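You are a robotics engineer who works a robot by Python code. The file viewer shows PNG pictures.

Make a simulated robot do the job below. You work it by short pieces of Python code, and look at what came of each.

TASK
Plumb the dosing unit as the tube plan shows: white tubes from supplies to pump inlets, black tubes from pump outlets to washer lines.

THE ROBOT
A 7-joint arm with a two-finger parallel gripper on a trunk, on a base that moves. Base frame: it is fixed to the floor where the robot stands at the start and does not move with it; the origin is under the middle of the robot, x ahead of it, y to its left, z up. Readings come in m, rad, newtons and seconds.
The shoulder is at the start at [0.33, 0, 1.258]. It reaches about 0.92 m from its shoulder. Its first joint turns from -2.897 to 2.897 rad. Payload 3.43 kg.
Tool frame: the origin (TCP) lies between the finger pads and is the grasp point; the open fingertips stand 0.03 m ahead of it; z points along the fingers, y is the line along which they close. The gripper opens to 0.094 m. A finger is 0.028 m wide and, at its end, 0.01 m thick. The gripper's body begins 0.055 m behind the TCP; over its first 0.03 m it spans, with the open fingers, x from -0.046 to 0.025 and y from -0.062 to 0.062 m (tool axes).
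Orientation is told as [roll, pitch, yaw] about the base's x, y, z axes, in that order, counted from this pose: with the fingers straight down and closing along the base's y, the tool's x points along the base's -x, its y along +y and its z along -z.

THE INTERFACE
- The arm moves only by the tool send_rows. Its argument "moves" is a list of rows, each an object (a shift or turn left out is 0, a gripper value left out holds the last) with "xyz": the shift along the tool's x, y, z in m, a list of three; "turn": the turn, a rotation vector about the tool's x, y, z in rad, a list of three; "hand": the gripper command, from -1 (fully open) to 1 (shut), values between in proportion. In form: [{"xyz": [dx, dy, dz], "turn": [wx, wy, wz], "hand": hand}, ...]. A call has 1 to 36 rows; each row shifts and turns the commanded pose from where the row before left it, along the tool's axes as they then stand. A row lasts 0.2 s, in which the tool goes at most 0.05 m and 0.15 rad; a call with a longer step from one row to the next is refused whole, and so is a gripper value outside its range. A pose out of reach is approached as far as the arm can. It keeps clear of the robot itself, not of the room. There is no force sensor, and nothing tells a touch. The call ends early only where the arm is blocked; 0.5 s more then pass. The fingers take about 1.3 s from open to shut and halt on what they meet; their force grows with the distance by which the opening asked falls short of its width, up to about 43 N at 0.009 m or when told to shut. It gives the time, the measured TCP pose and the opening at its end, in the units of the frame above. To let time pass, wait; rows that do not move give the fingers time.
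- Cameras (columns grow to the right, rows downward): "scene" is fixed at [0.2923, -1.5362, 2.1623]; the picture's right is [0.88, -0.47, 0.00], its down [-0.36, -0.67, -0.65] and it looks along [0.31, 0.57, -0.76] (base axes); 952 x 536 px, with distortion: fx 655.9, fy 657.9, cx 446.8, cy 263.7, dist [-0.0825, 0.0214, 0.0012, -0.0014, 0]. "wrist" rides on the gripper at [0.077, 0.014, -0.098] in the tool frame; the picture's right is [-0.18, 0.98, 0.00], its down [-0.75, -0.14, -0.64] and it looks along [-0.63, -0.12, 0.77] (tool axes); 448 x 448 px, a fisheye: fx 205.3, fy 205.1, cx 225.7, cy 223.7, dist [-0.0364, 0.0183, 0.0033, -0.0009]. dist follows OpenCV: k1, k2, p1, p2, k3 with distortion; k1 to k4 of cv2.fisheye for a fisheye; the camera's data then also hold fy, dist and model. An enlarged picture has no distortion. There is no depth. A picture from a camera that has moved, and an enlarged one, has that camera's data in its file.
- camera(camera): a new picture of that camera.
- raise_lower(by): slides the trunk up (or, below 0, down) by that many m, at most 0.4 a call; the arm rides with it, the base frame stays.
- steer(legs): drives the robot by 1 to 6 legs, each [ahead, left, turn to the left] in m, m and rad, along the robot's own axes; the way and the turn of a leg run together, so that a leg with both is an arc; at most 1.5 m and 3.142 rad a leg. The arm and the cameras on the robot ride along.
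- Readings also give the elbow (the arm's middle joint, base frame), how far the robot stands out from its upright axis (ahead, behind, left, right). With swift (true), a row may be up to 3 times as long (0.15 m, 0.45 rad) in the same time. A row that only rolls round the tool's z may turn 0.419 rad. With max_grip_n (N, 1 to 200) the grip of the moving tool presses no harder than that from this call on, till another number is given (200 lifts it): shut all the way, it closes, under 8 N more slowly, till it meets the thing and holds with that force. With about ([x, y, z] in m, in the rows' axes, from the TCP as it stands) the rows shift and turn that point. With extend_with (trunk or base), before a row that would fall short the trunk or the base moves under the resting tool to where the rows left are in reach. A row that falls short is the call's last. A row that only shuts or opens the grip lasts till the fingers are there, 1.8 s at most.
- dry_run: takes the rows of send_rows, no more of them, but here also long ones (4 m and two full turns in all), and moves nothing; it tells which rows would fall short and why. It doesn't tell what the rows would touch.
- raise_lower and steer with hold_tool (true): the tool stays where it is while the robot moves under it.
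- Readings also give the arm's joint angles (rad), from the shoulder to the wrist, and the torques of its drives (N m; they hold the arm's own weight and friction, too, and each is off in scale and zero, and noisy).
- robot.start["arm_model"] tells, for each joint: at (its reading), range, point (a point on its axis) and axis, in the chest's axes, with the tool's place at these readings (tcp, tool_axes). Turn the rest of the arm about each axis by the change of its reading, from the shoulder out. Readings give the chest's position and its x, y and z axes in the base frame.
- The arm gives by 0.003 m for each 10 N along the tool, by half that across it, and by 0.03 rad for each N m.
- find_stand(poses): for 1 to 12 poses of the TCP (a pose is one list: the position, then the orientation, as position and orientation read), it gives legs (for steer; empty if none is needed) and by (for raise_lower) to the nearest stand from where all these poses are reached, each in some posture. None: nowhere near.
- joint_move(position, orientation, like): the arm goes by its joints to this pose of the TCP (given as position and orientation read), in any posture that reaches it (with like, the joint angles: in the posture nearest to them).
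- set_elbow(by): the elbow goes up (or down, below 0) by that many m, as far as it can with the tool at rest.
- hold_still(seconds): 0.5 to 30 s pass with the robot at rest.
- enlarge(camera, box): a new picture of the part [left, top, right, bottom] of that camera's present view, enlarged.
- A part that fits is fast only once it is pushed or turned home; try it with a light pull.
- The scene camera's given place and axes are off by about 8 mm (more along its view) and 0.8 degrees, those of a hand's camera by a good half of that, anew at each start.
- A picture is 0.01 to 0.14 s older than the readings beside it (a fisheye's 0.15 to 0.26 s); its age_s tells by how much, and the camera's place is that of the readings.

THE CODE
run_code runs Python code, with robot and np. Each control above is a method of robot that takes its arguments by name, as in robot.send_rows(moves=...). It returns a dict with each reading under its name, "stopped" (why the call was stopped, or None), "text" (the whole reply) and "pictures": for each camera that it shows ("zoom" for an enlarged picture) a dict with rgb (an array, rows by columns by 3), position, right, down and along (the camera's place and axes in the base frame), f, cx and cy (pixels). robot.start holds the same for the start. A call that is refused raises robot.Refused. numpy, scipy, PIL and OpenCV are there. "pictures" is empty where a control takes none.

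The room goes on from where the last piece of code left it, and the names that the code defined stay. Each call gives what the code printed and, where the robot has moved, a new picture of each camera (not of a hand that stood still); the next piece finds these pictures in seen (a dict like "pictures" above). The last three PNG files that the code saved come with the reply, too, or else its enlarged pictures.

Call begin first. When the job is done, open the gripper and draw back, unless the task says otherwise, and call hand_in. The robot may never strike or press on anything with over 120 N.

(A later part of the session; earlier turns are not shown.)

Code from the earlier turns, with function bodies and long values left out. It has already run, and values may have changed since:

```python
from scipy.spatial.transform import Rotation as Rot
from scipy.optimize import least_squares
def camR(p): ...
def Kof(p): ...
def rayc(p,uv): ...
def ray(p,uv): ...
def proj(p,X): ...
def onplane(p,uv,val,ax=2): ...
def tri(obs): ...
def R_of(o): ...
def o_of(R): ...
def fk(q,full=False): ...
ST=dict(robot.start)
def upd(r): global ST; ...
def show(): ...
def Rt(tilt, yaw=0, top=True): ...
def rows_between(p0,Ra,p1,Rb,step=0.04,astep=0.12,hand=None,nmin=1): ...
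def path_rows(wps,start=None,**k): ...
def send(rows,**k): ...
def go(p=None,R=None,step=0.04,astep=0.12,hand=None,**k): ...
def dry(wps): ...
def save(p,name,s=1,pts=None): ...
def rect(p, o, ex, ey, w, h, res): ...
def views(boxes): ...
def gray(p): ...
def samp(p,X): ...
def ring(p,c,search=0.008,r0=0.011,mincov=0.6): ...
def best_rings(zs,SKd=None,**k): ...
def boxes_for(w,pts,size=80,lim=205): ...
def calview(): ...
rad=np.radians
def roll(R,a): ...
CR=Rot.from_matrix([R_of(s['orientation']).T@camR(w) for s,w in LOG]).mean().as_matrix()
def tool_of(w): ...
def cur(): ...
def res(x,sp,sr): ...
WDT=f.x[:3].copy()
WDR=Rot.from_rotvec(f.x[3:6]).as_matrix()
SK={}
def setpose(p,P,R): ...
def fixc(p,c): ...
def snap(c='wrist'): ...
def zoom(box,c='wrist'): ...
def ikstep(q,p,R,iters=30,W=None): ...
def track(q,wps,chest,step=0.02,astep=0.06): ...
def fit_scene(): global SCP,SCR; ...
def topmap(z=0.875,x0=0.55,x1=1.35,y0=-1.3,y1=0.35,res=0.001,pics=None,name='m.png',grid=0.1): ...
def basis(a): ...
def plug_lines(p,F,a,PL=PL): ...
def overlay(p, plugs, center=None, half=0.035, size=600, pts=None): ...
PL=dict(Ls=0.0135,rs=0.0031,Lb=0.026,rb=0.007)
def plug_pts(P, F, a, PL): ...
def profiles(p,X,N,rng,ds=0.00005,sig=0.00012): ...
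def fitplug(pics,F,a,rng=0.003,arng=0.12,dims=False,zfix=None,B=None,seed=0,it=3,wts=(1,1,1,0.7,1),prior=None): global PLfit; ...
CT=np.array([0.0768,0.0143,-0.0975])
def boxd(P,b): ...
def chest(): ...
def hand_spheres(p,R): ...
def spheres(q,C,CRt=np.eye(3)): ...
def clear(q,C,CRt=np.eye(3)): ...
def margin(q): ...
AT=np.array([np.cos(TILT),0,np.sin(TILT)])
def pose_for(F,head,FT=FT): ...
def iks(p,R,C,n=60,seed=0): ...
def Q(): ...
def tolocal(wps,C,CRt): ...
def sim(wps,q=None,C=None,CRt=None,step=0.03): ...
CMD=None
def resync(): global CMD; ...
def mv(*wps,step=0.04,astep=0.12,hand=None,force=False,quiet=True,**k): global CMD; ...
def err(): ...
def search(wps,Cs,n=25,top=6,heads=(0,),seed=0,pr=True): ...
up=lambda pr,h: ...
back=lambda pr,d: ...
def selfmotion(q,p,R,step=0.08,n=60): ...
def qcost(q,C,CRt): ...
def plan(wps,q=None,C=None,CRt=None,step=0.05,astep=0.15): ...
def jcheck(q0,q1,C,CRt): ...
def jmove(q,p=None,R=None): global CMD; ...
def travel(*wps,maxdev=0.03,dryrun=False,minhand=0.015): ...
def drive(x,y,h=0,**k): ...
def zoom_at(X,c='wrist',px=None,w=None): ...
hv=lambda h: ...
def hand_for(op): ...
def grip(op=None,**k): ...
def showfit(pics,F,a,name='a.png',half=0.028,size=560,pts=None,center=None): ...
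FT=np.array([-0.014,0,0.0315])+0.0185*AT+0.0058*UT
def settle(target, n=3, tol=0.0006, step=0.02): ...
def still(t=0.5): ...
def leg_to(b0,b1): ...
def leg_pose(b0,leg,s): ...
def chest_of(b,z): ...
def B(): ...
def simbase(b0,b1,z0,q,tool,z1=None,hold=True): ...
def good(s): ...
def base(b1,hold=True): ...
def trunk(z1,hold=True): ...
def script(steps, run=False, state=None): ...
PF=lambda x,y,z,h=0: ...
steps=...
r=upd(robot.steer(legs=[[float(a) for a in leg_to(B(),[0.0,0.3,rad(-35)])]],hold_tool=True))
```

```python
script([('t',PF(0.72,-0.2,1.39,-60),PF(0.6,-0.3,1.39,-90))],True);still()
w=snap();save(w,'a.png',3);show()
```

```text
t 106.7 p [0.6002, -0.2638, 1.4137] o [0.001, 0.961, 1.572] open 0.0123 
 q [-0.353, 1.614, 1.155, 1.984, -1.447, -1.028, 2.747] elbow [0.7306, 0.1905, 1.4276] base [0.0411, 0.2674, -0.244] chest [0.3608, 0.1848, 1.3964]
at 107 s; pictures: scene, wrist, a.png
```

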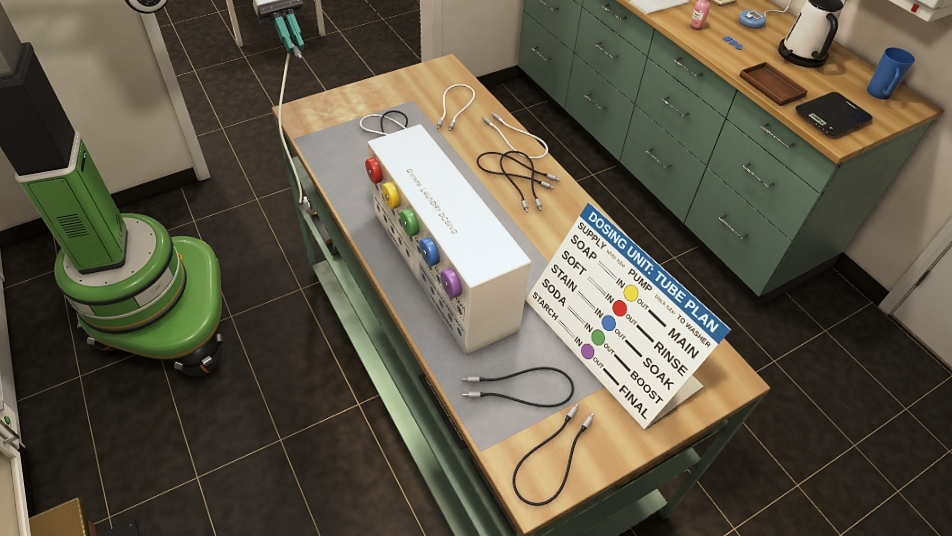

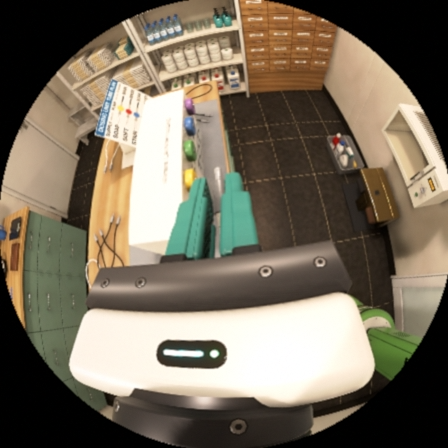

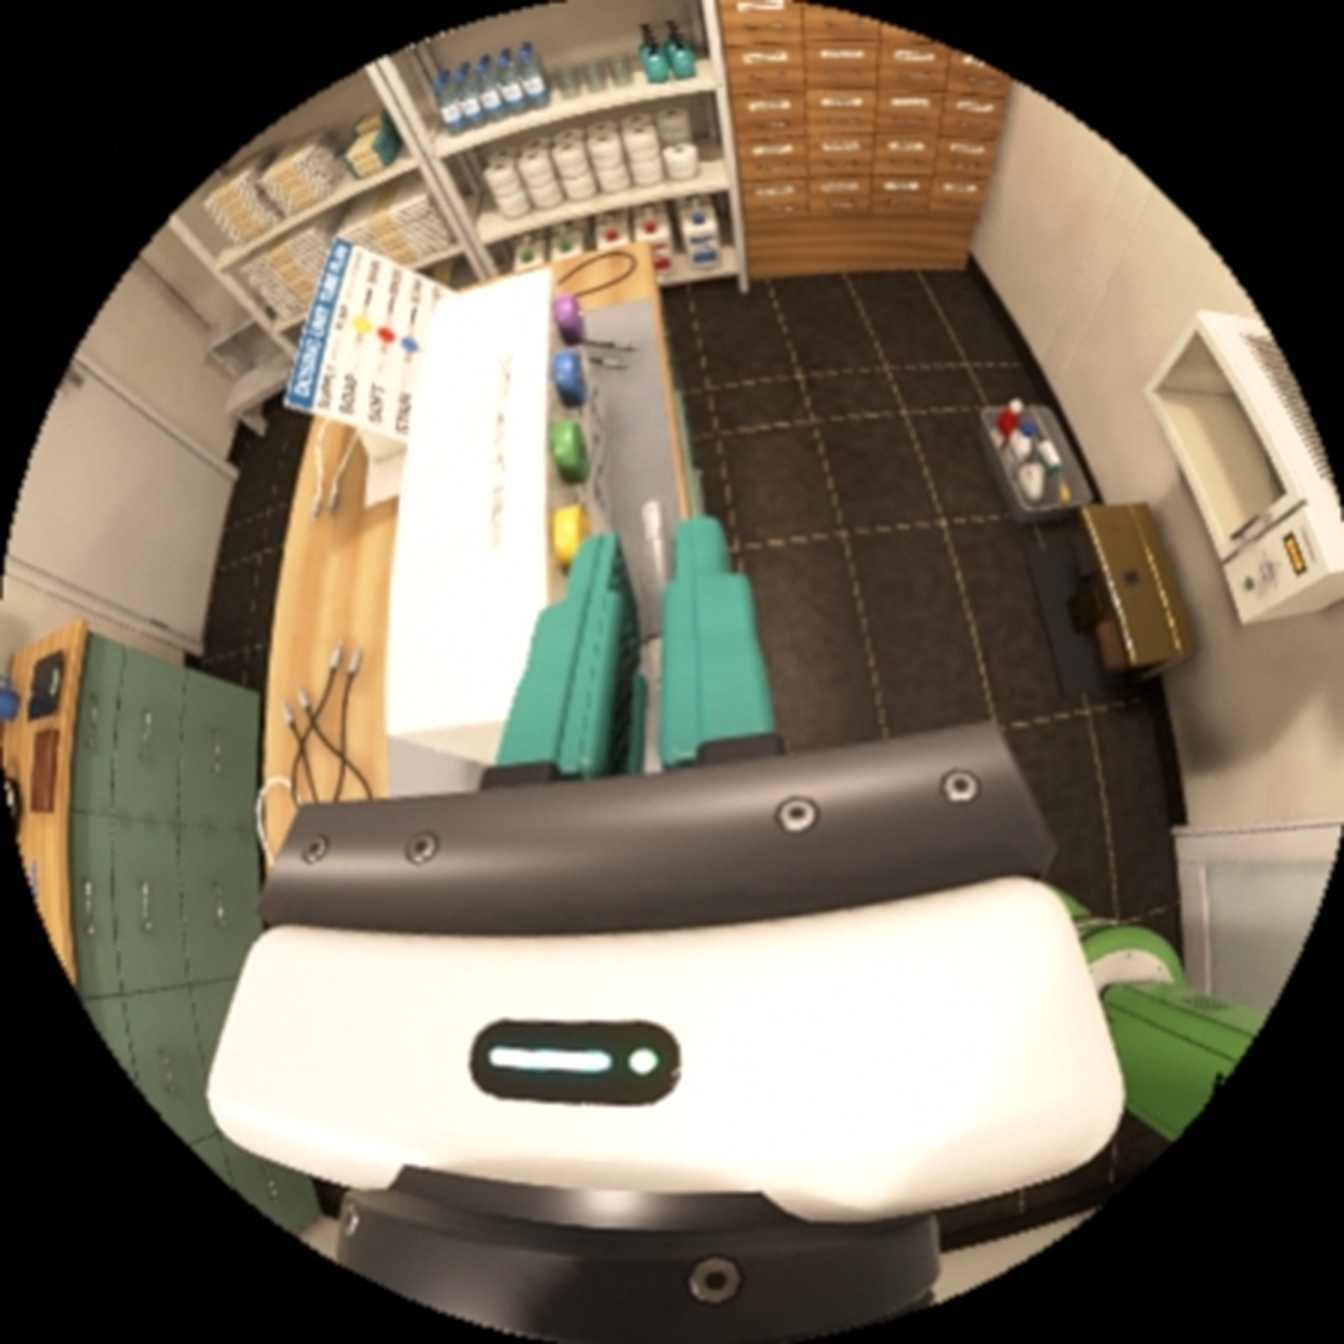

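```python
st=script([('t',PF(0.52,-0.32,1.3,-70),PF(0.54,-0.36,1.1,-45)),('b',[0.05,0.3,rad(-45)])])
```

```text
t  {'ok': True, 'margin': 0.325, 'arm': 0.276, 'hand': 0.194, 'jump': 0, 'q': array([ 0.35,  1.57,  1.87,  1.94, -0.53, -1.57,  1.23])}
b  {'ok': np.True_, 'margin': 0.287, 'arm': 0.276, 'hand': 0.194, 'jump': 0.09, 'bx': (np.float64(0.04), np.float64(0.05)), 'q': array([-0.47,  1.75,  2.05,  2.28, -0.46, -1.48,  1.05])}
at 107 s; pictures: none, as the robot has not moved
```

```python
script([('t',PF(0.52,-0.32,1.3,-70),PF(0.54,-0.36,1.1,-45))],True);t0=ST['time_s']
base([0.05,0.3,rad(-45)]);print(t0,ST['text'])
```

```text
114.8 time_s: 120.0
position: [0.5098, -0.3369, 1.1229]
orientation: [0.004, 0.959, 2.35]
opening: 0.0123
joint angles: [-0.525, 1.74, 1.991, 2.306, -0.478, -1.487, 1.105]
joint torques: [-0.14, 17.35, -7.48, 0.8, 0.39, -0.48, 0.18]
elbow: [0.6259, -0.0712, 1.4273]
trunk travel left (down, up): [-0.577, 0.033]
robot x, y, heading: [0.052, 0.2971, -0.799]
stands out: [0.808, 0.449, 0.334, 0.323]
chest position: [0.2804, 0.0618, 1.381]
chest axes: [[0.6988, -0.7153, -0.0004], [0.7153, 0.6988, -0.0002], [0.0004, -0.0001, 1.0]]
at 120 s; pictures: scene, wrist
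```

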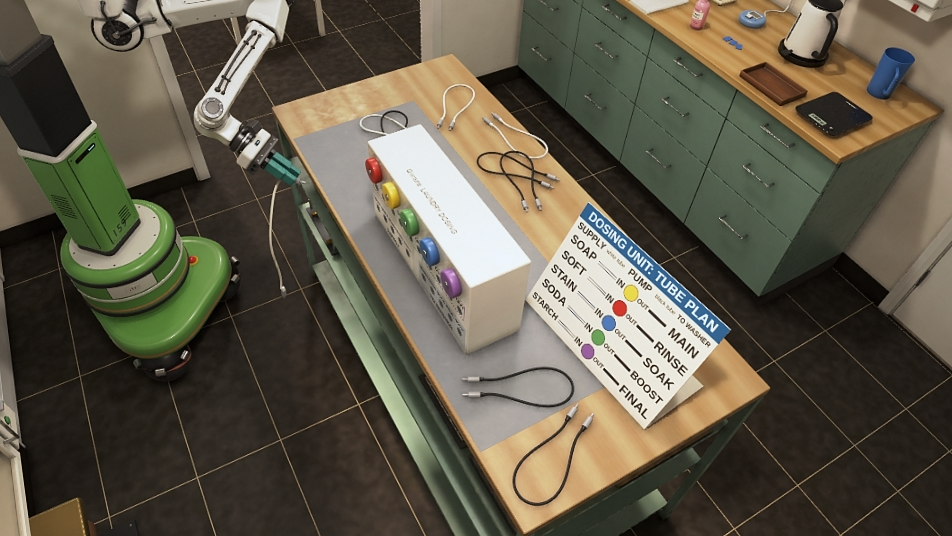

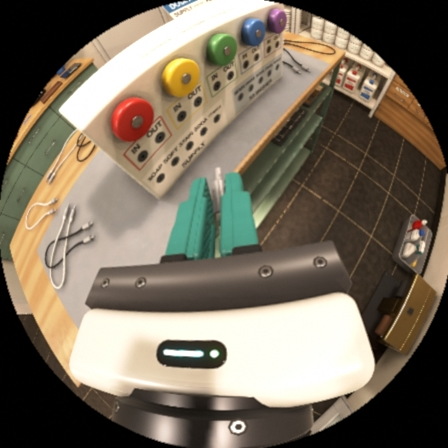

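```python
steps=[('t',PF(0.6,-0.36,1.0,-10)),('b',[0.08,0.2,rad(-75)]),('t',PF(0.61,-0.36,0.97,0)),('b',[0.1,0.1,rad(-85)]),('t',PF(0.61,-0.36,0.95,0)),('z',1.3),('t',PF(0.62,-0.36,0.93,0))]
script(steps,True);still(1);show();print(err())
```

```text
base landed [ 0.0651  0.2572 -1.025 ] for [ 0.08   0.2   -1.309]
Traceback (most recent call last):
  File "code43", line 3, in <module>
    script(steps,True);still(1);show();print(err())
    ~~~~~~^^^^^^^^^^^^
  File "code37", line 53, in script
    elif st[0] in 'br': base(st[1],st[0]=='b')
                        ~~~~^^^^^^^^^^^^^^^^^^
  File "code37", line 24, in base
    if not good(s): raise RuntimeError('unsafe base move %s'%s)
                    ^^^^^^^^^^^^^^^^^^^^^^^^^^^^^^^^^^^^^^^^^^^
RuntimeError: unsafe base move {'ok': np.True_, 'margin': 0.05, 'arm': 0.192, 'hand': 0.143, 'jump': 0.17, 'bx': (np.float64(0.06), np.float64(0.1)), 'q': array([-1.5434,  1.7299,  2.512 ,  2.0757, -0.3851, -1.3991,  0.5753])}
at 131 s; pictures: scene, wrist
```

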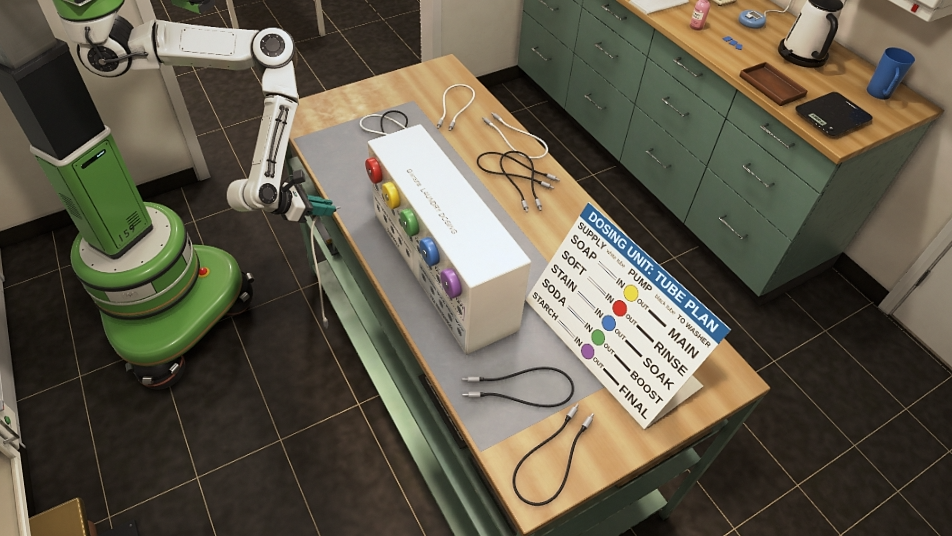

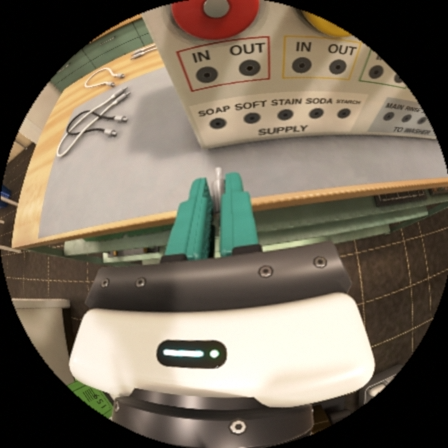

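```python
show()
steps=[('z',1.32),('t',PF(0.62,-0.36,0.93,0)),('m',PF(0.688,-0.36,0.917))]
st=script(steps+[('m',PF(0.73,-0.36,0.917))])
```

```text
t 130.4 p [0.5737, -0.3579, 0.9927] o [0.001, 0.959, -3.14] open 0.0123 
 q [-0.691, 1.511, 2.189, 1.836, -0.634, -1.702, 0.705] elbow [0.5757, -0.1754, 1.3307] base [0.065, 0.2574, -1.025] chest [0.2383, -0.0269, 1.3755]
z  {'ok': np.True_, 'margin': 0.274, 'arm': 0.186, 'hand': 0.143, 'jump': 0.05, 'bx': (np.float64(0.06), np.float64(0.06)), 'q': array([-0.72,  1.62,  2.12,  1.93, -0.72, -1.73,  0.74])}
t  {'ok': True, 'margin': 0.322, 'arm': 0.166, 'hand': 0.131, 'jump': 0, 'q': array([-0.71,  1.55,  2.17,  1.85, -0.65, -1.69,  0.73])}
m  {'ok': np.True_, 'margin': 0.322, 'arm': 0.123, 'hand': 0.063, 'jump': 0.06, 'q': array([-0.77,  1.56,  2.2 ,  1.71, -0.61, -1.51,  0.83])}
m  {'ok': np.True_, 'margin': 0.359, 'arm': 0.09, 'hand': 0.021, 'jump': 0.05, 'q': array([-0.8 ,  1.57,  2.21,  1.62, -0.61, -1.41,  0.9 ])}
at 131 s; pictures: none, as the robot has not moved
```

```python
def locate_cam(w,zs,near=None,search=0.004):
    ks=[n for n in SK if near is None or abs(SK[n][1]-near)<0.16]
    o=best_rings(zs,{n:SK[n] for n in ks},search=search,r0=0.01085,mincov=0.6)
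    P0=np.array(w['position']);Rr=camR(w)
    ob=[(SK[n],rayc(d['z'],d['uv'])[0]) for n,d in o.items()]
    def res(x):
        P=P0+x[:3];R=Rr@Rot.from_rotvec(x[3:]).as_matrix();r=[]
        for c,d in ob:
            v=R.T@(c-P);r+=list((v/np.linalg.norm(v)-d)/0.0003)
        return np.r_[r,x[:3]/0.0015,x[3:]/0.002]
    f=least_squares(res,np.zeros(6),x_scale=1e-3,loss='soft_l1')
    return P0+f.x[:3],Rr@Rot.from_rotvec(f.x[3:]).as_matrix(),f.x,len(ob),(np.std(f.fun[:-6]) if ob else 0)
HELD=[FT.copy(),AT.copy()]
def true_tool(P,Rc):
    Rraw=Rc@WDR.T;Praw=P-Rraw@WDT;R=Rraw@CR.T;return Praw-R@CT,R
def measure(sock,rng=0.002,arng=0.08,scene=True,name='a.png',fit=True,pr=True,wait=0.5):
    global MEAS
    if wait: still(wait)
    w=snap();p,R=tool_of(w);F=p+R@HELD[0];a=R@HELD[1];s=SK[sock]
    zp=zoom_at(F+a*0.001,px=76,w=w)
    zs=[zp]+[zoom_at(np.array([0.726,s[1]+dy,z]),px=110,w=w) for dy in (-0.06,0.06) for z in (0.925,)]
    if s[2]<0.95: zs.append(zoom_at(np.array([0.726,s[1],0.985]),px=110,w=w))
    else: zs+=[zoom_at(np.array([0.726,s[1]+dy,0.9965]),px=110,w=w) for dy in (-0.06,0.06)]
    P,Rc,x,n,rms=locate_cam(w,zs,s[1]);zp=setpose(zp,P,Rc);p2,R2=true_tool(P,Rc)
    pics=[zp]+([zoom_at(F,'scene',120)] if scene else [])
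    F=p2+R2@HELD[0];a=R2@HELD[1];sc=0
    if fit: F,a,sc=fitplug(pics,F,a,rng,arng)
    tip=F+a*PL['Ls'];MEAS=dict(F=F,a=a,tip=tip,p=p2,R=R2,pics=pics,held=[R2.T@(F-p2),R2.T@a],score=sc,dp=p2-p)
    if pr: print('rings',n,round(rms,2),'cam corr mm',np.round((p2-p)*1e3,1),'| tip-sock mm',np.round((tip-s)*1e3,2),'axis',np.round(a,3),'score',round(sc,2),'| held',np.round(MEAS['held'][0]*1e3,1),np.round(MEAS['held'][1],3))
    if name: showfit(pics,F,a,name,half=0.03,size=620,pts=[s,[0.726,tip[1],tip[2]]],center=F+a*0.006)
    return MEAS
script(steps,True)
m=measure('SOAP',0.003,0.12)
```

```text
rings 4 0.18 cam corr mm [-0.6 -0.8  0.4] | tip-sock mm [-26.63  -0.97   0.15] axis [ 0.999 -0.006  0.032] score 0.38 | held [ 1.5  0.4 43.5] [0.601 0.007 0.8  ]
at 141 s; pictures: scene, wrist, a.png
```

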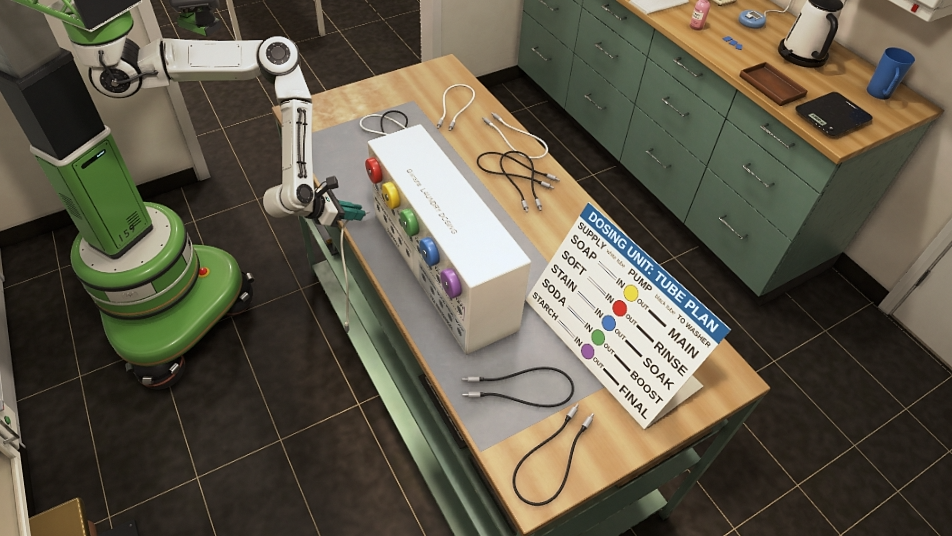

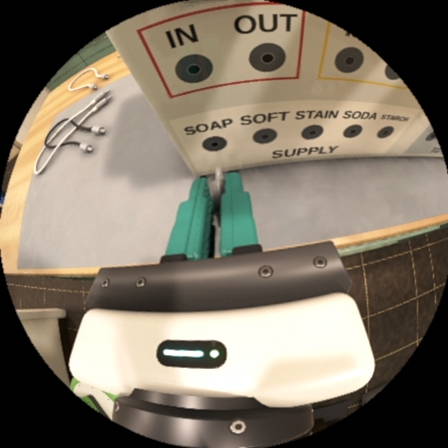

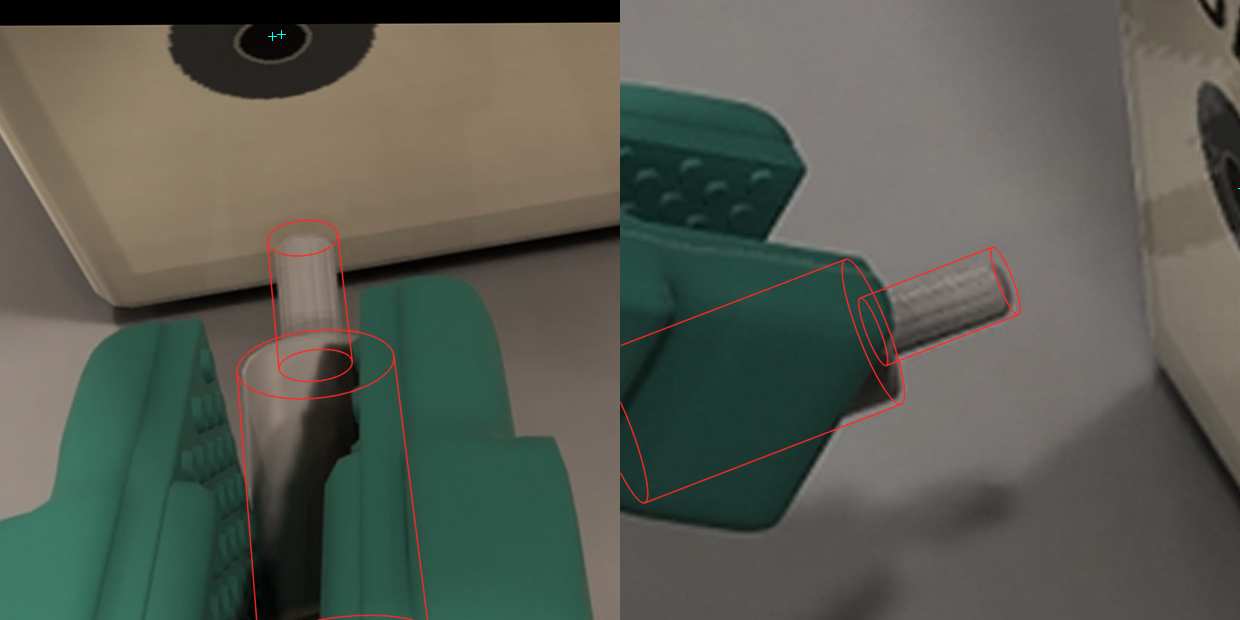

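```python
for sd in range(3):
    F,a,s=fitplug(m['pics'],m['F'],m['a'],0.001,0.05,dims=True,seed=sd);print(m['R'].T@(F-m['p']),m['R'].T@a,s,{k:round(float(v),5) for k,v in PLfit.items()})
def align(sock,stand,m=None,rot=True,gain=1.0,step=0.01):
    # shift (and turn) the command so that the measured tip comes to the stand-off on the socket's axis
    m=m or MEAS;tgt=SK[sock]-[stand,0,0];w=np.cross(m['a'],[1.,0,0]) if rot else np.zeros(3);dR=Rot.from_rotvec(w).as_matrix()
    p_new=tgt-dR@(m['tip']-m['p']);d=p_new-m['p'];d[1:]*=gain
    mv((CMD[0]+d,dR@CMD[1]),step=step,astep=0.05)
```

```text
[0.0014 0.0002 0.044 ] [0.5646 0.0183 0.8251] 0.3911215049765755 {'Ls': 0.01357, 'rs': 0.00285, 'Lb': 0.02617, 'rb': 0.00649}
[0.0014 0.0002 0.0439] [0.564  0.0183 0.8256] 0.3908550276745244 {'Ls': 0.01358, 'rs': 0.00285, 'Lb': 0.02618, 'rb': 0.00648}
[0.0013 0.0002 0.0441] [0.5676 0.0183 0.8231] 0.39388895206503743 {'Ls': 0.01358, 'rs': 0.00283, 'Lb': 0.02687, 'rb': 0.00649}
at 141 s; pictures: none, as the robot has not moved
```

```python
PL.update(rs=0.00285,rb=0.0066,Ls=0.0134,Lb=0.0263)
m=measure('SOAP',0.001,0.05,name=None);HELD=m['held']
align('SOAP',0.005)
m=measure('SOAP',0.001,0.04,name='a.png')
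align('SOAP',0.003,rot=False)
m=measure('SOAP',0.001,0.04,name='b.png');print(ST['joint torques'])
```

```text
rings 4 0.16 cam corr mm [-0.7 -0.8  0.4] | tip-sock mm [-25.81  -0.88  -0.79] axis [ 1.    -0.012  0.001] score 0.38 | held [ 1.3  0.2 44.2] [0.575 0.012 0.818]
rings 4 0.35 cam corr mm [-0.1 -1.   1.1] | tip-sock mm [-5.65 -0.97  1.33] axis [ 0.998 -0.037  0.052] score 0.38 | held [ 1.2 -0.1 44.4] [0.616 0.045 0.787]
rings 4 0.35 cam corr mm [-1.3 -1.   1.2] | tip-sock mm [-3.17 -0.76 -0.09] axis [ 0.996 -0.04   0.075] score 0.38 | held [ 1.2 -0.1 44.7] [0.633 0.048 0.772]
[-0.41, 22.0, -7.37, -0.11, 0.2, -0.73, 0.17]
at 157 s; pictures: scene, wrist, a.png, b.png
```

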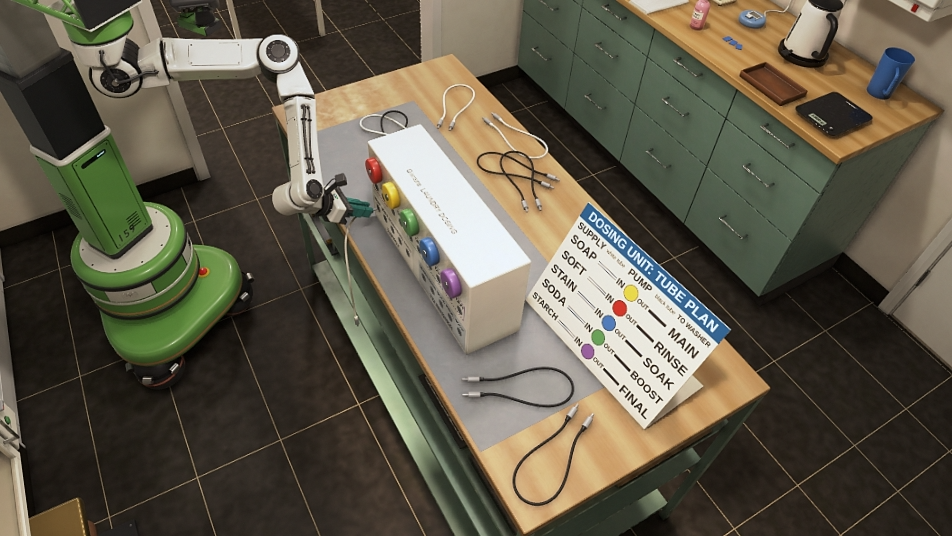

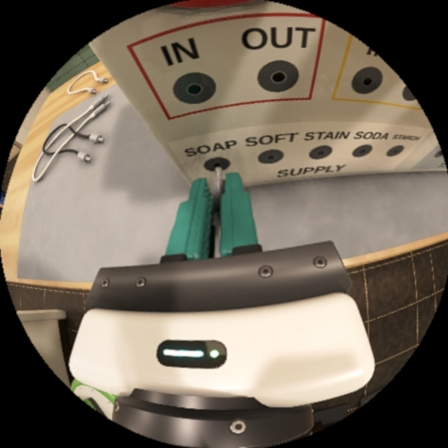

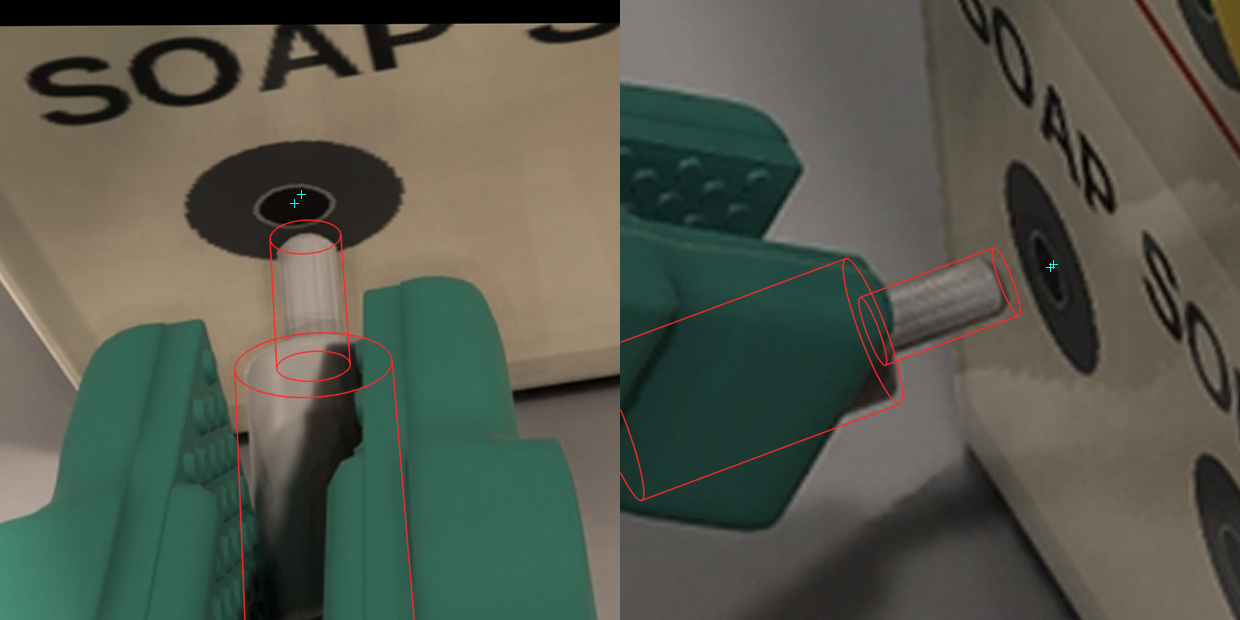

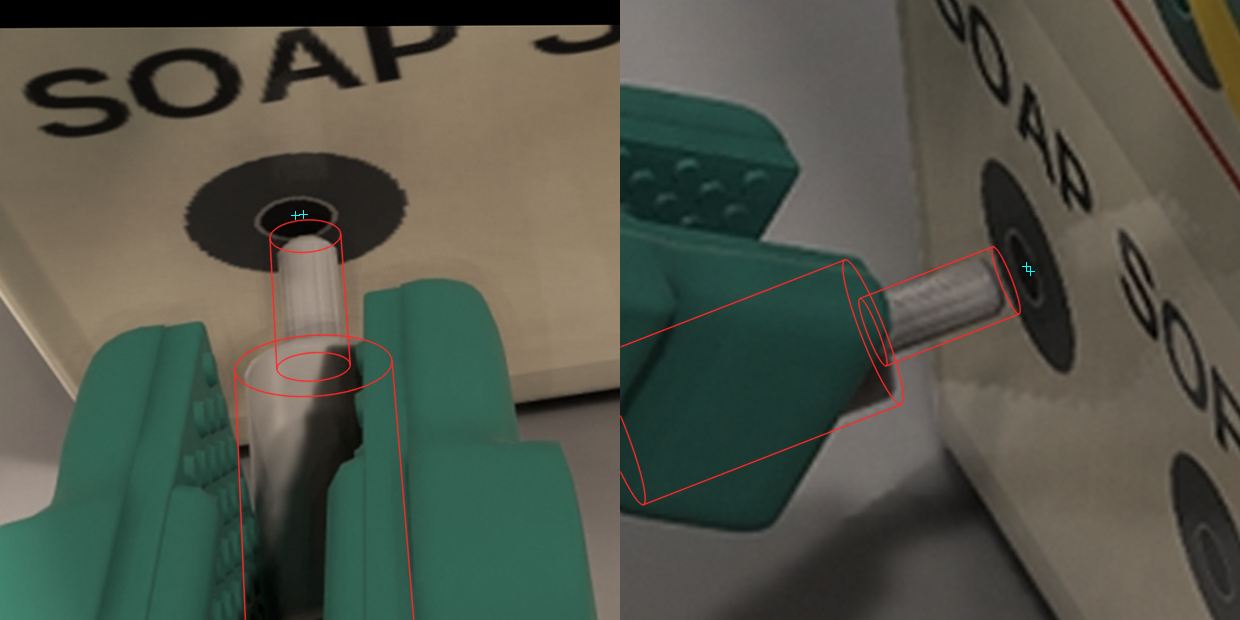

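```python
plug_lines.__defaults__=(PL,)
PRI=dict(pitch=0.04,yaw=0.012)
def measure(sock,rng=0.002,arng=0.08,scene=True,name='a.png',fit=True,pr=True,wait=0.5,pitch=0.04):
    global MEAS
    if wait: still(wait)
    w=snap();p,R=tool_of(w);F=p+R@HELD[0];a=R@HELD[1];s=SK[sock]
    zp=zoom_at(F+a*0.004,px=76,w=w)
    zs=[zp]+[zoom_at(np.array([0.726,s[1]+dy,0.925]),px=110,w=w) for dy in (-0.06,0.06)]
    if s[2]<0.95: zs.append(zoom_at(np.array([0.726,s[1],0.985]),px=110,w=w))
    else: zs+=[zoom_at(np.array([0.726,s[1]+dy,0.9965]),px=110,w=w) for dy in (-0.06,0.06)]
    P,Rc,x,n,rms=locate_cam(w,zs,s[1]);zp=setpose(zp,P,Rc);p2,R2=true_tool(P,Rc)
    pics=[zp]+([zoom_at(F,'scene',120)] if scene else [])
    F=p2+R2@HELD[0];a=R2@HELD[1];sc=0;y=R2[:,1];u=np.cross(y,a)
    prior=lambda Fs,As:0.004*(((As@y)/0.012)**2+(((Fs-p2)@y-0.0001)/0.0006)**2+((As@u)/pitch)**2)
    if fit: F,a,sc=fitplug(pics,F,a,rng,arng,wts=(2.5,0.5,0.8,0.4,2.5),prior=prior)
    tip=F+a*PL['Ls'];MEAS=dict(F=F,a=a,tip=tip,p=p2,R=R2,pics=pics,held=[R2.T@(F-p2),R2.T@a],score=sc,dp=p2-p)
    if pr: print('rings',n,round(rms,2),'corr',np.round((p2-p)*1e3,1),'| tip-sock',np.round((tip-s)*1e3,2),'axis',np.round(a,3),'sc',round(sc,2),'| held',np.round(MEAS['held'][0]*1e3,1),np.round(MEAS['held'][1],3))
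    if name: showfit(pics,F,a,name,half=0.03,size=620,pts=[s,[0.726,tip[1],tip[2]]],center=F+a*0.006)
    return MEAS
HELD=[np.array([0.0013,0.0001,0.0442]),AT.copy()]
m=measure('SOAP',0.001,0.04,name=None);HELD=m['held']
align('SOAP',0.002,rot=False)
m=measure('SOAP',0.001,0.04,name='a.png',fit=False)
def wrench_delta(t0):
    # rough outside force on the hand from the change of the drive torques
    C,CRt=chest();pf,Rf,pts,axs=fk(Q(),True);pt=pf+Rf@HELD[0];J=np.cross(axs,pt-pts)
    return CRt@np.linalg.lstsq(J,-(np.array(ST['joint torques'])-t0),rcond=None)[0]
def push(sock,d,t0):
    mv((CMD[0]+[d,0,0],None),step=0.002);still()
    p,R=cur();tip=p+MEAS['dp']+R@(HELD[0]+HELD[1]*PL['Ls'])
    print('tip-sock',np.round((tip-SK[sock])*1e3,1),'lag',np.round((CMD[0]-p)*1e3,1),'force',np.round(wrench_delta(t0),1),'open',ST['opening']);return tip-SK[sock]
T0=np.array(ST['joint torques']);push('SOAP',0.0,T0)
for i in range(3): push('SOAP',0.002,T0)
m=measure('SOAP',name='b.png',fit=False)
```

```text
rings 4 0.22 corr [-1.3 -1.   1.3] | tip-sock [-3.21 -0.56 -0.34] axis [0.999 0.004 0.037] sc 0.47 | held [ 1.4  0.3 44.5] [0.605 0.004 0.796]
rings 4 0.17 corr [-0.5 -1.5 -0.4] | tip-sock [-1.58 -0.45 -0.35] axis [0.999 0.004 0.038] sc 0 | held [ 1.4  0.3 44.5] [0.605 0.004 0.796]
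tip-sock [-1.6 -0.4 -0.3] lag [ 2.1  0.7 -0.4] force [0.5 0.3 0.1] open 0.0123
tip-sock [ 0.8  1.3 -1.6] lag [ 1.7 -1.   0.8] force [ 0.7 -0.1 -0.9] open 0.0123
tip-sock [ 2.8 -0.6 -1.5] lag [1.7 0.8 0.6] force [-1.7  1.6 -1.1] open 0.0123
tip-sock [ 4.2  0.3 -1.7] lag [ 2.1 -0.1  0.6] force [-3.7  0.7 -1.6] open 0.0123
rings 4 0.09 corr [-0.9 -1.8  1. ] | tip-sock [ 3.77  0.12 -0.28] axis [1.    0.004 0.031] sc 0 | held [ 1.4  0.3 44.5] [0.605 0.004 0.796]
at 164 s; pictures: scene, wrist, a.png, b.png
```

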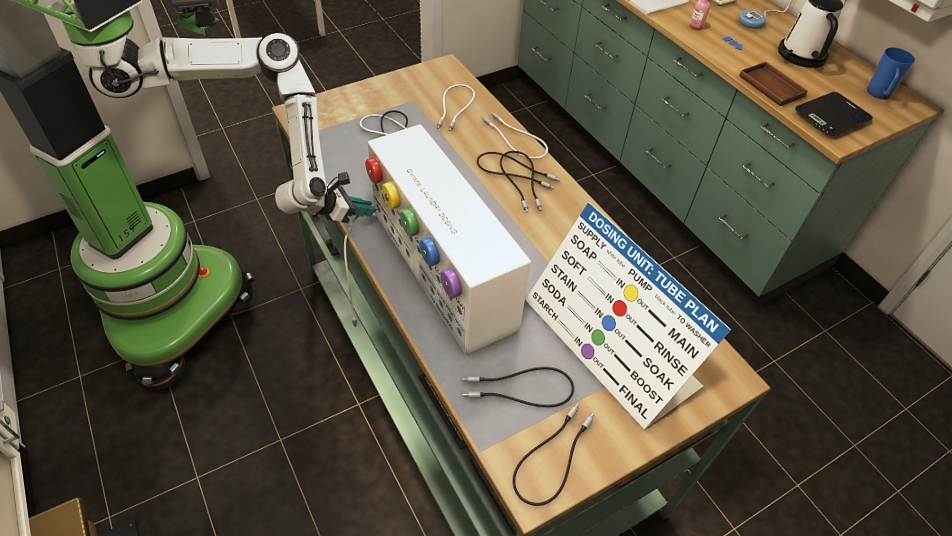

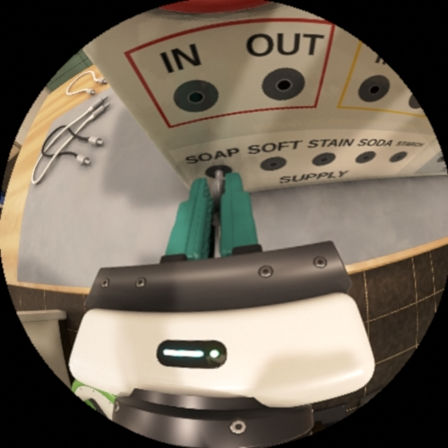

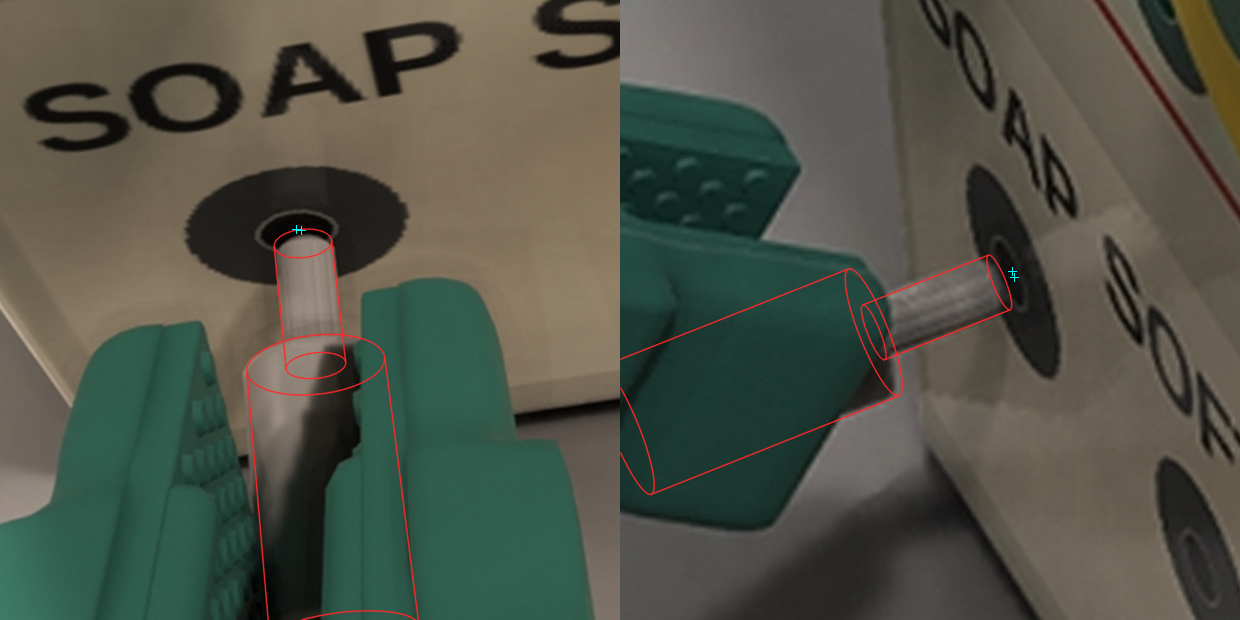

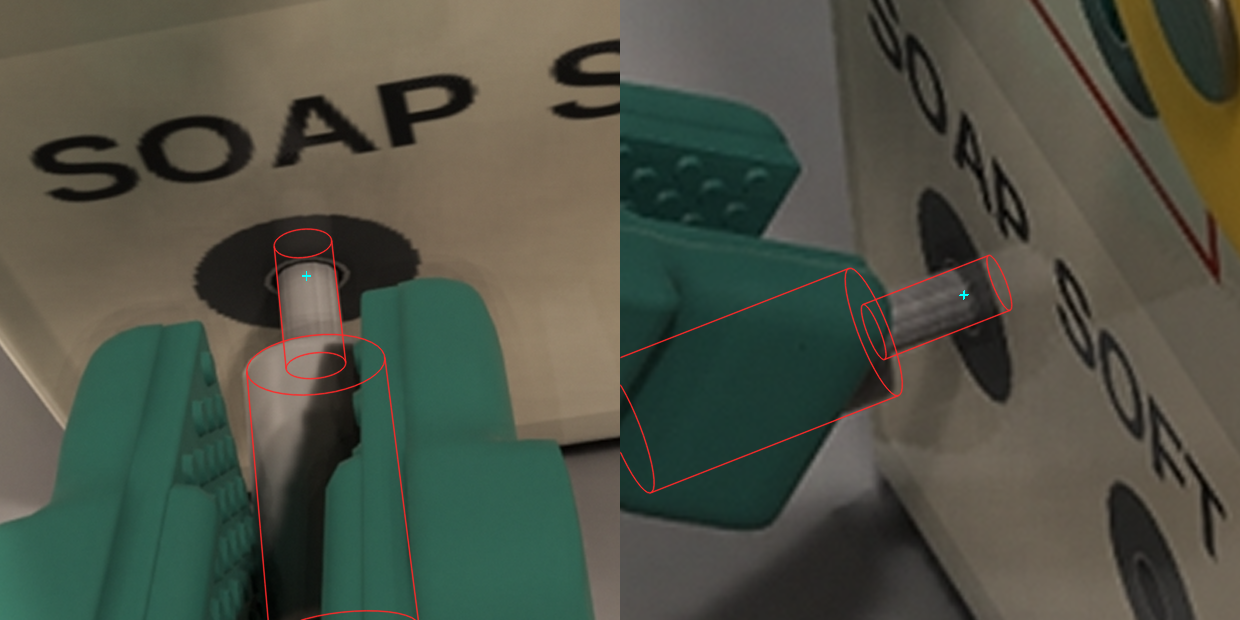

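```python
def push(sock,d,t0,name=None):
    if d: mv((CMD[0]+[d,0,0],None),step=0.002)
    m=measure(sock,name=name,fit=False,pr=False,scene=name is not None);e=m['tip']-SK[sock];f=wrench_delta(t0)
    print('cmd x %.4f'%CMD[0][0],'tip-sock',np.round(e*1e3,1),'lag',np.round((CMD[0]-m['p'])*1e3,1),'force',np.round(f,1),'open',ST['opening']);return e,f
for i in range(6):
    e,f=push('SOAP',0.002,T0)
    if f[0]<-22: break
m=measure('SOAP',name='b.png',fit=False)
```

```text
cmd x 0.6844 tip-sock [ 4.7  0.1 -0.2] lag [ 4.2  1.8 -0.3] force [-5.3  2.2  0.9] open 0.0123
cmd x 0.6864 tip-sock [ 7.8  0.1 -0.4] lag [ 3.   1.7 -0.5] force [-4.6  1.2 -2.3] open 0.0123
cmd x 0.6884 tip-sock [ 8.2  0.1 -0.4] lag [ 4.5  1.7 -0.5] force [-4.5  0.9 -2.2] open 0.0123
cmd x 0.6904 tip-sock [ 8.6  0.1 -0.2] lag [ 6.1  1.8 -0.8] force [-8.8  2.1 -0.9] open 0.0123
cmd x 0.6924 tip-sock [ 9.7  0.1 -0.2] lag [ 7.   1.7 -0.9] force [-11.7   1.7  -0.5] open 0.0123
cmd x 0.6944 tip-sock [10.   0.1 -0.3] lag [ 8.6  1.6 -1. ] force [-13.6   1.   -1. ] open 0.0123
rings 3 0.08 corr [-1.4 -1.5  1. ] | tip-sock [10.05  0.09 -0.32] axis [1.    0.003 0.021] sc 0 | held [ 1.4  0.3 44.5] [0.605 0.004 0.796]
at 173 s; pictures: scene, wrist, b.png
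```

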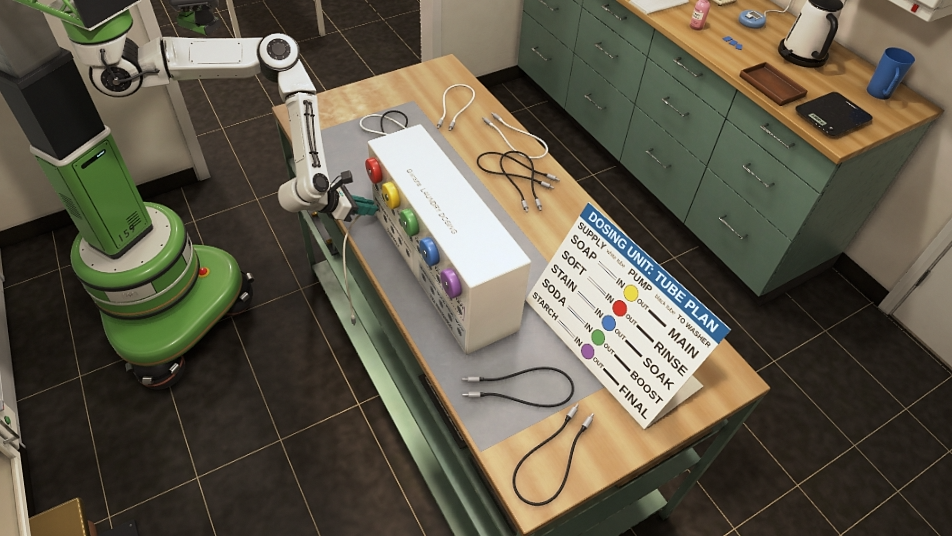

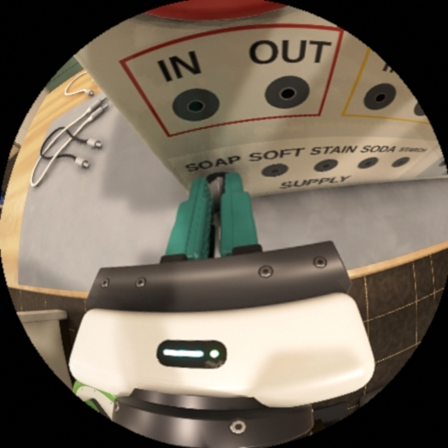

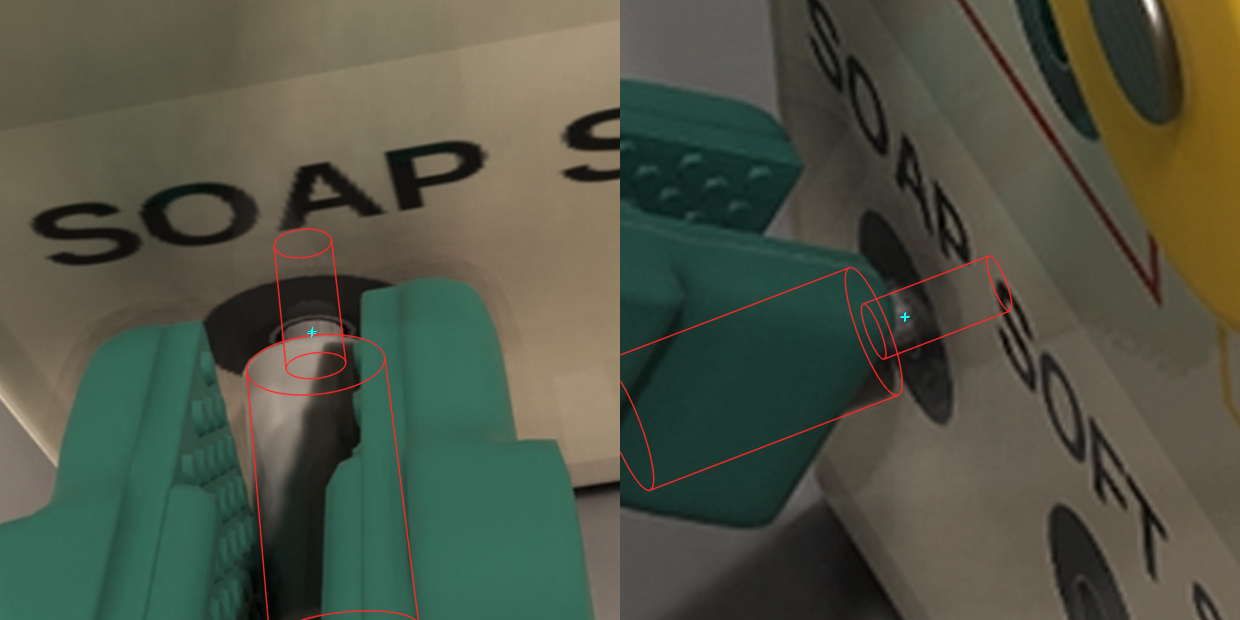

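```python
for i in range(6):
    e,f=push('SOAP',0.0015,T0)
    if f[0]<-28 or e[0]>0.0131: break
m=measure('SOAP',name='b.png',fit=False)
```

```text
cmd x 0.6959 tip-sock [12.8  0.1 -0.5] lag [ 7.4  1.6 -0.7] force [-11.3   0.8  -1. ] open 0.0123
cmd x 0.6974 tip-sock [14.1  0.1 -0.4] lag [ 7.5  1.6 -0.8] force [-11.3   0.3  -1.4] open 0.0123
rings 3 0.07 corr [-0.8 -1.6 -0.4] | tip-sock [14.16  0.08 -0.38] axis [1.    0.003 0.023] sc 0 | held [ 1.4  0.3 44.5] [0.605 0.004 0.796]
at 175 s; pictures: scene, wrist, b.png
```

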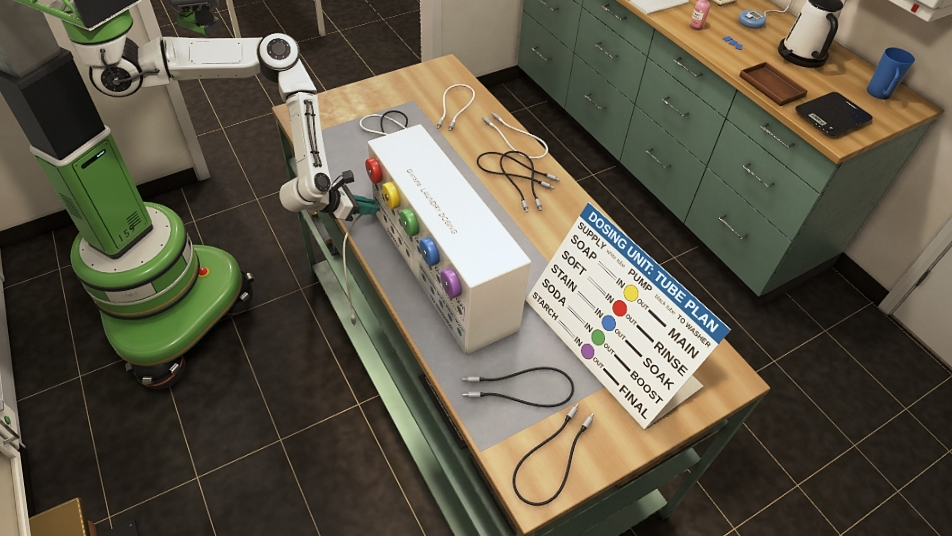

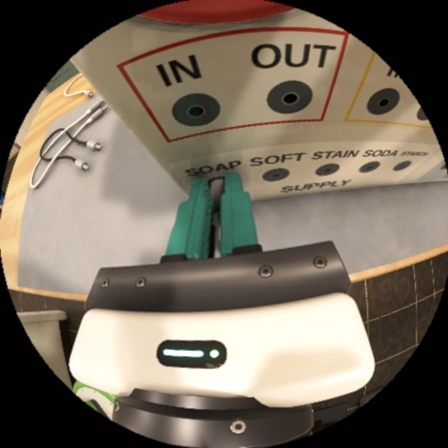

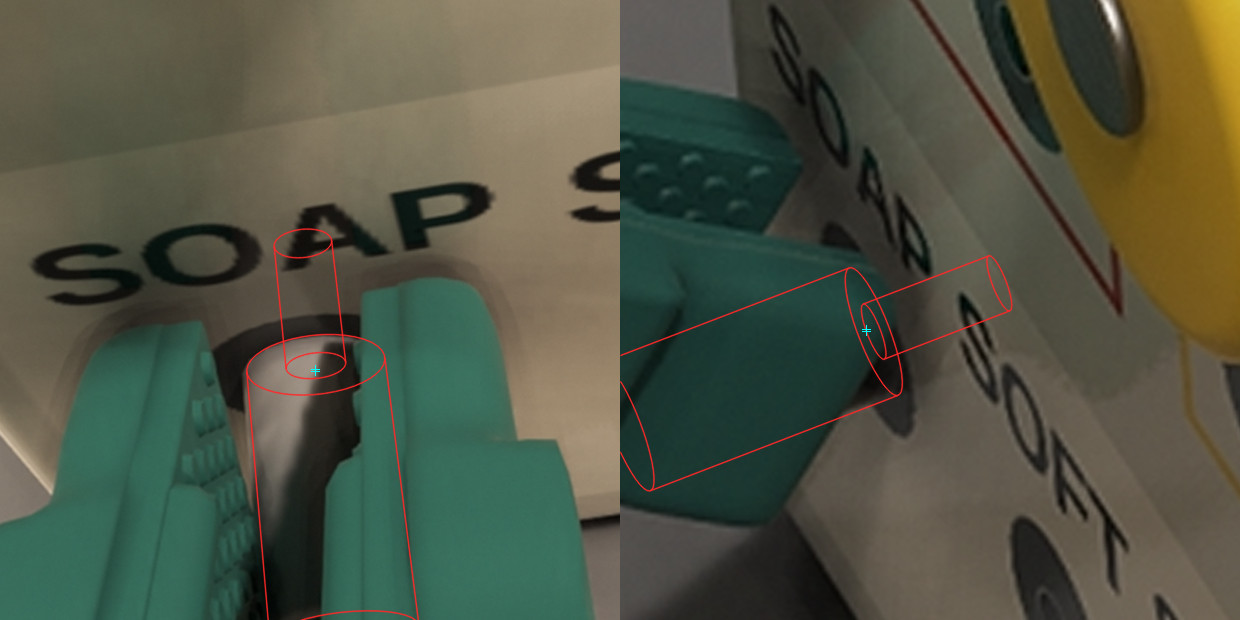

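```python
for i in range(2):
    e,f=push('SOAP',0.0015,T0)
m=measure('SOAP',name='a.png',fit=False)
for d in (-0.005,-0.004,-0.002,-0.001):
    e,f=push('SOAP',d,T0)
    if e[0]<0.012 or f[0]>4: break
m=measure('SOAP',name='b.png',fit=False)
```

```text
cmd x 0.6989 tip-sock [14.2  0.1 -0.4] lag [ 8.8  1.8 -0.9] force [-13.9   1.1  -3. ] open 0.0123
cmd x 0.7004 tip-sock [14.2  0.1 -0.4] lag [10.3  1.9 -1. ] force [-15.9   2.5  -1.7] open 0.0123
rings 3 0.09 corr [-0.9 -1.   0.3] | tip-sock [14.25  0.13 -0.35] axis [1.    0.009 0.02 ] sc 0 | held [ 1.4  0.3 44.5] [0.605 0.004 0.796]
cmd x 0.6954 tip-sock [14.3  0.1 -0.3] lag [ 5.5  1.7 -0.7] force [-8.4 -1.1 -1.7] open 0.0123
cmd x 0.6914 tip-sock [14.4  0.1 -0.5] lag [ 1.4  1.5 -0.4] force [-2.2 -3.  -4.3] open 0.0123
cmd x 0.6894 tip-sock [14.2  0.2 -0.1] lag [-0.3  1.9 -0.5] force [ 2.4  1.1 -5. ] open 0.0123
cmd x 0.6884 tip-sock [14.3  0.2 -0.1] lag [-1.3  1.9 -0.3] force [ 3.5  1.  -4.9] open 0.0123
rings 3 0.18 corr [-1.5 -0.8  1.2] | tip-sock [14.3   0.17 -0.13] axis [0.999 0.011 0.037] sc 0 | held [ 1.4  0.3 44.5] [0.605 0.004 0.796]
at 183 s; pictures: scene, wrist, a.png, b.png
```

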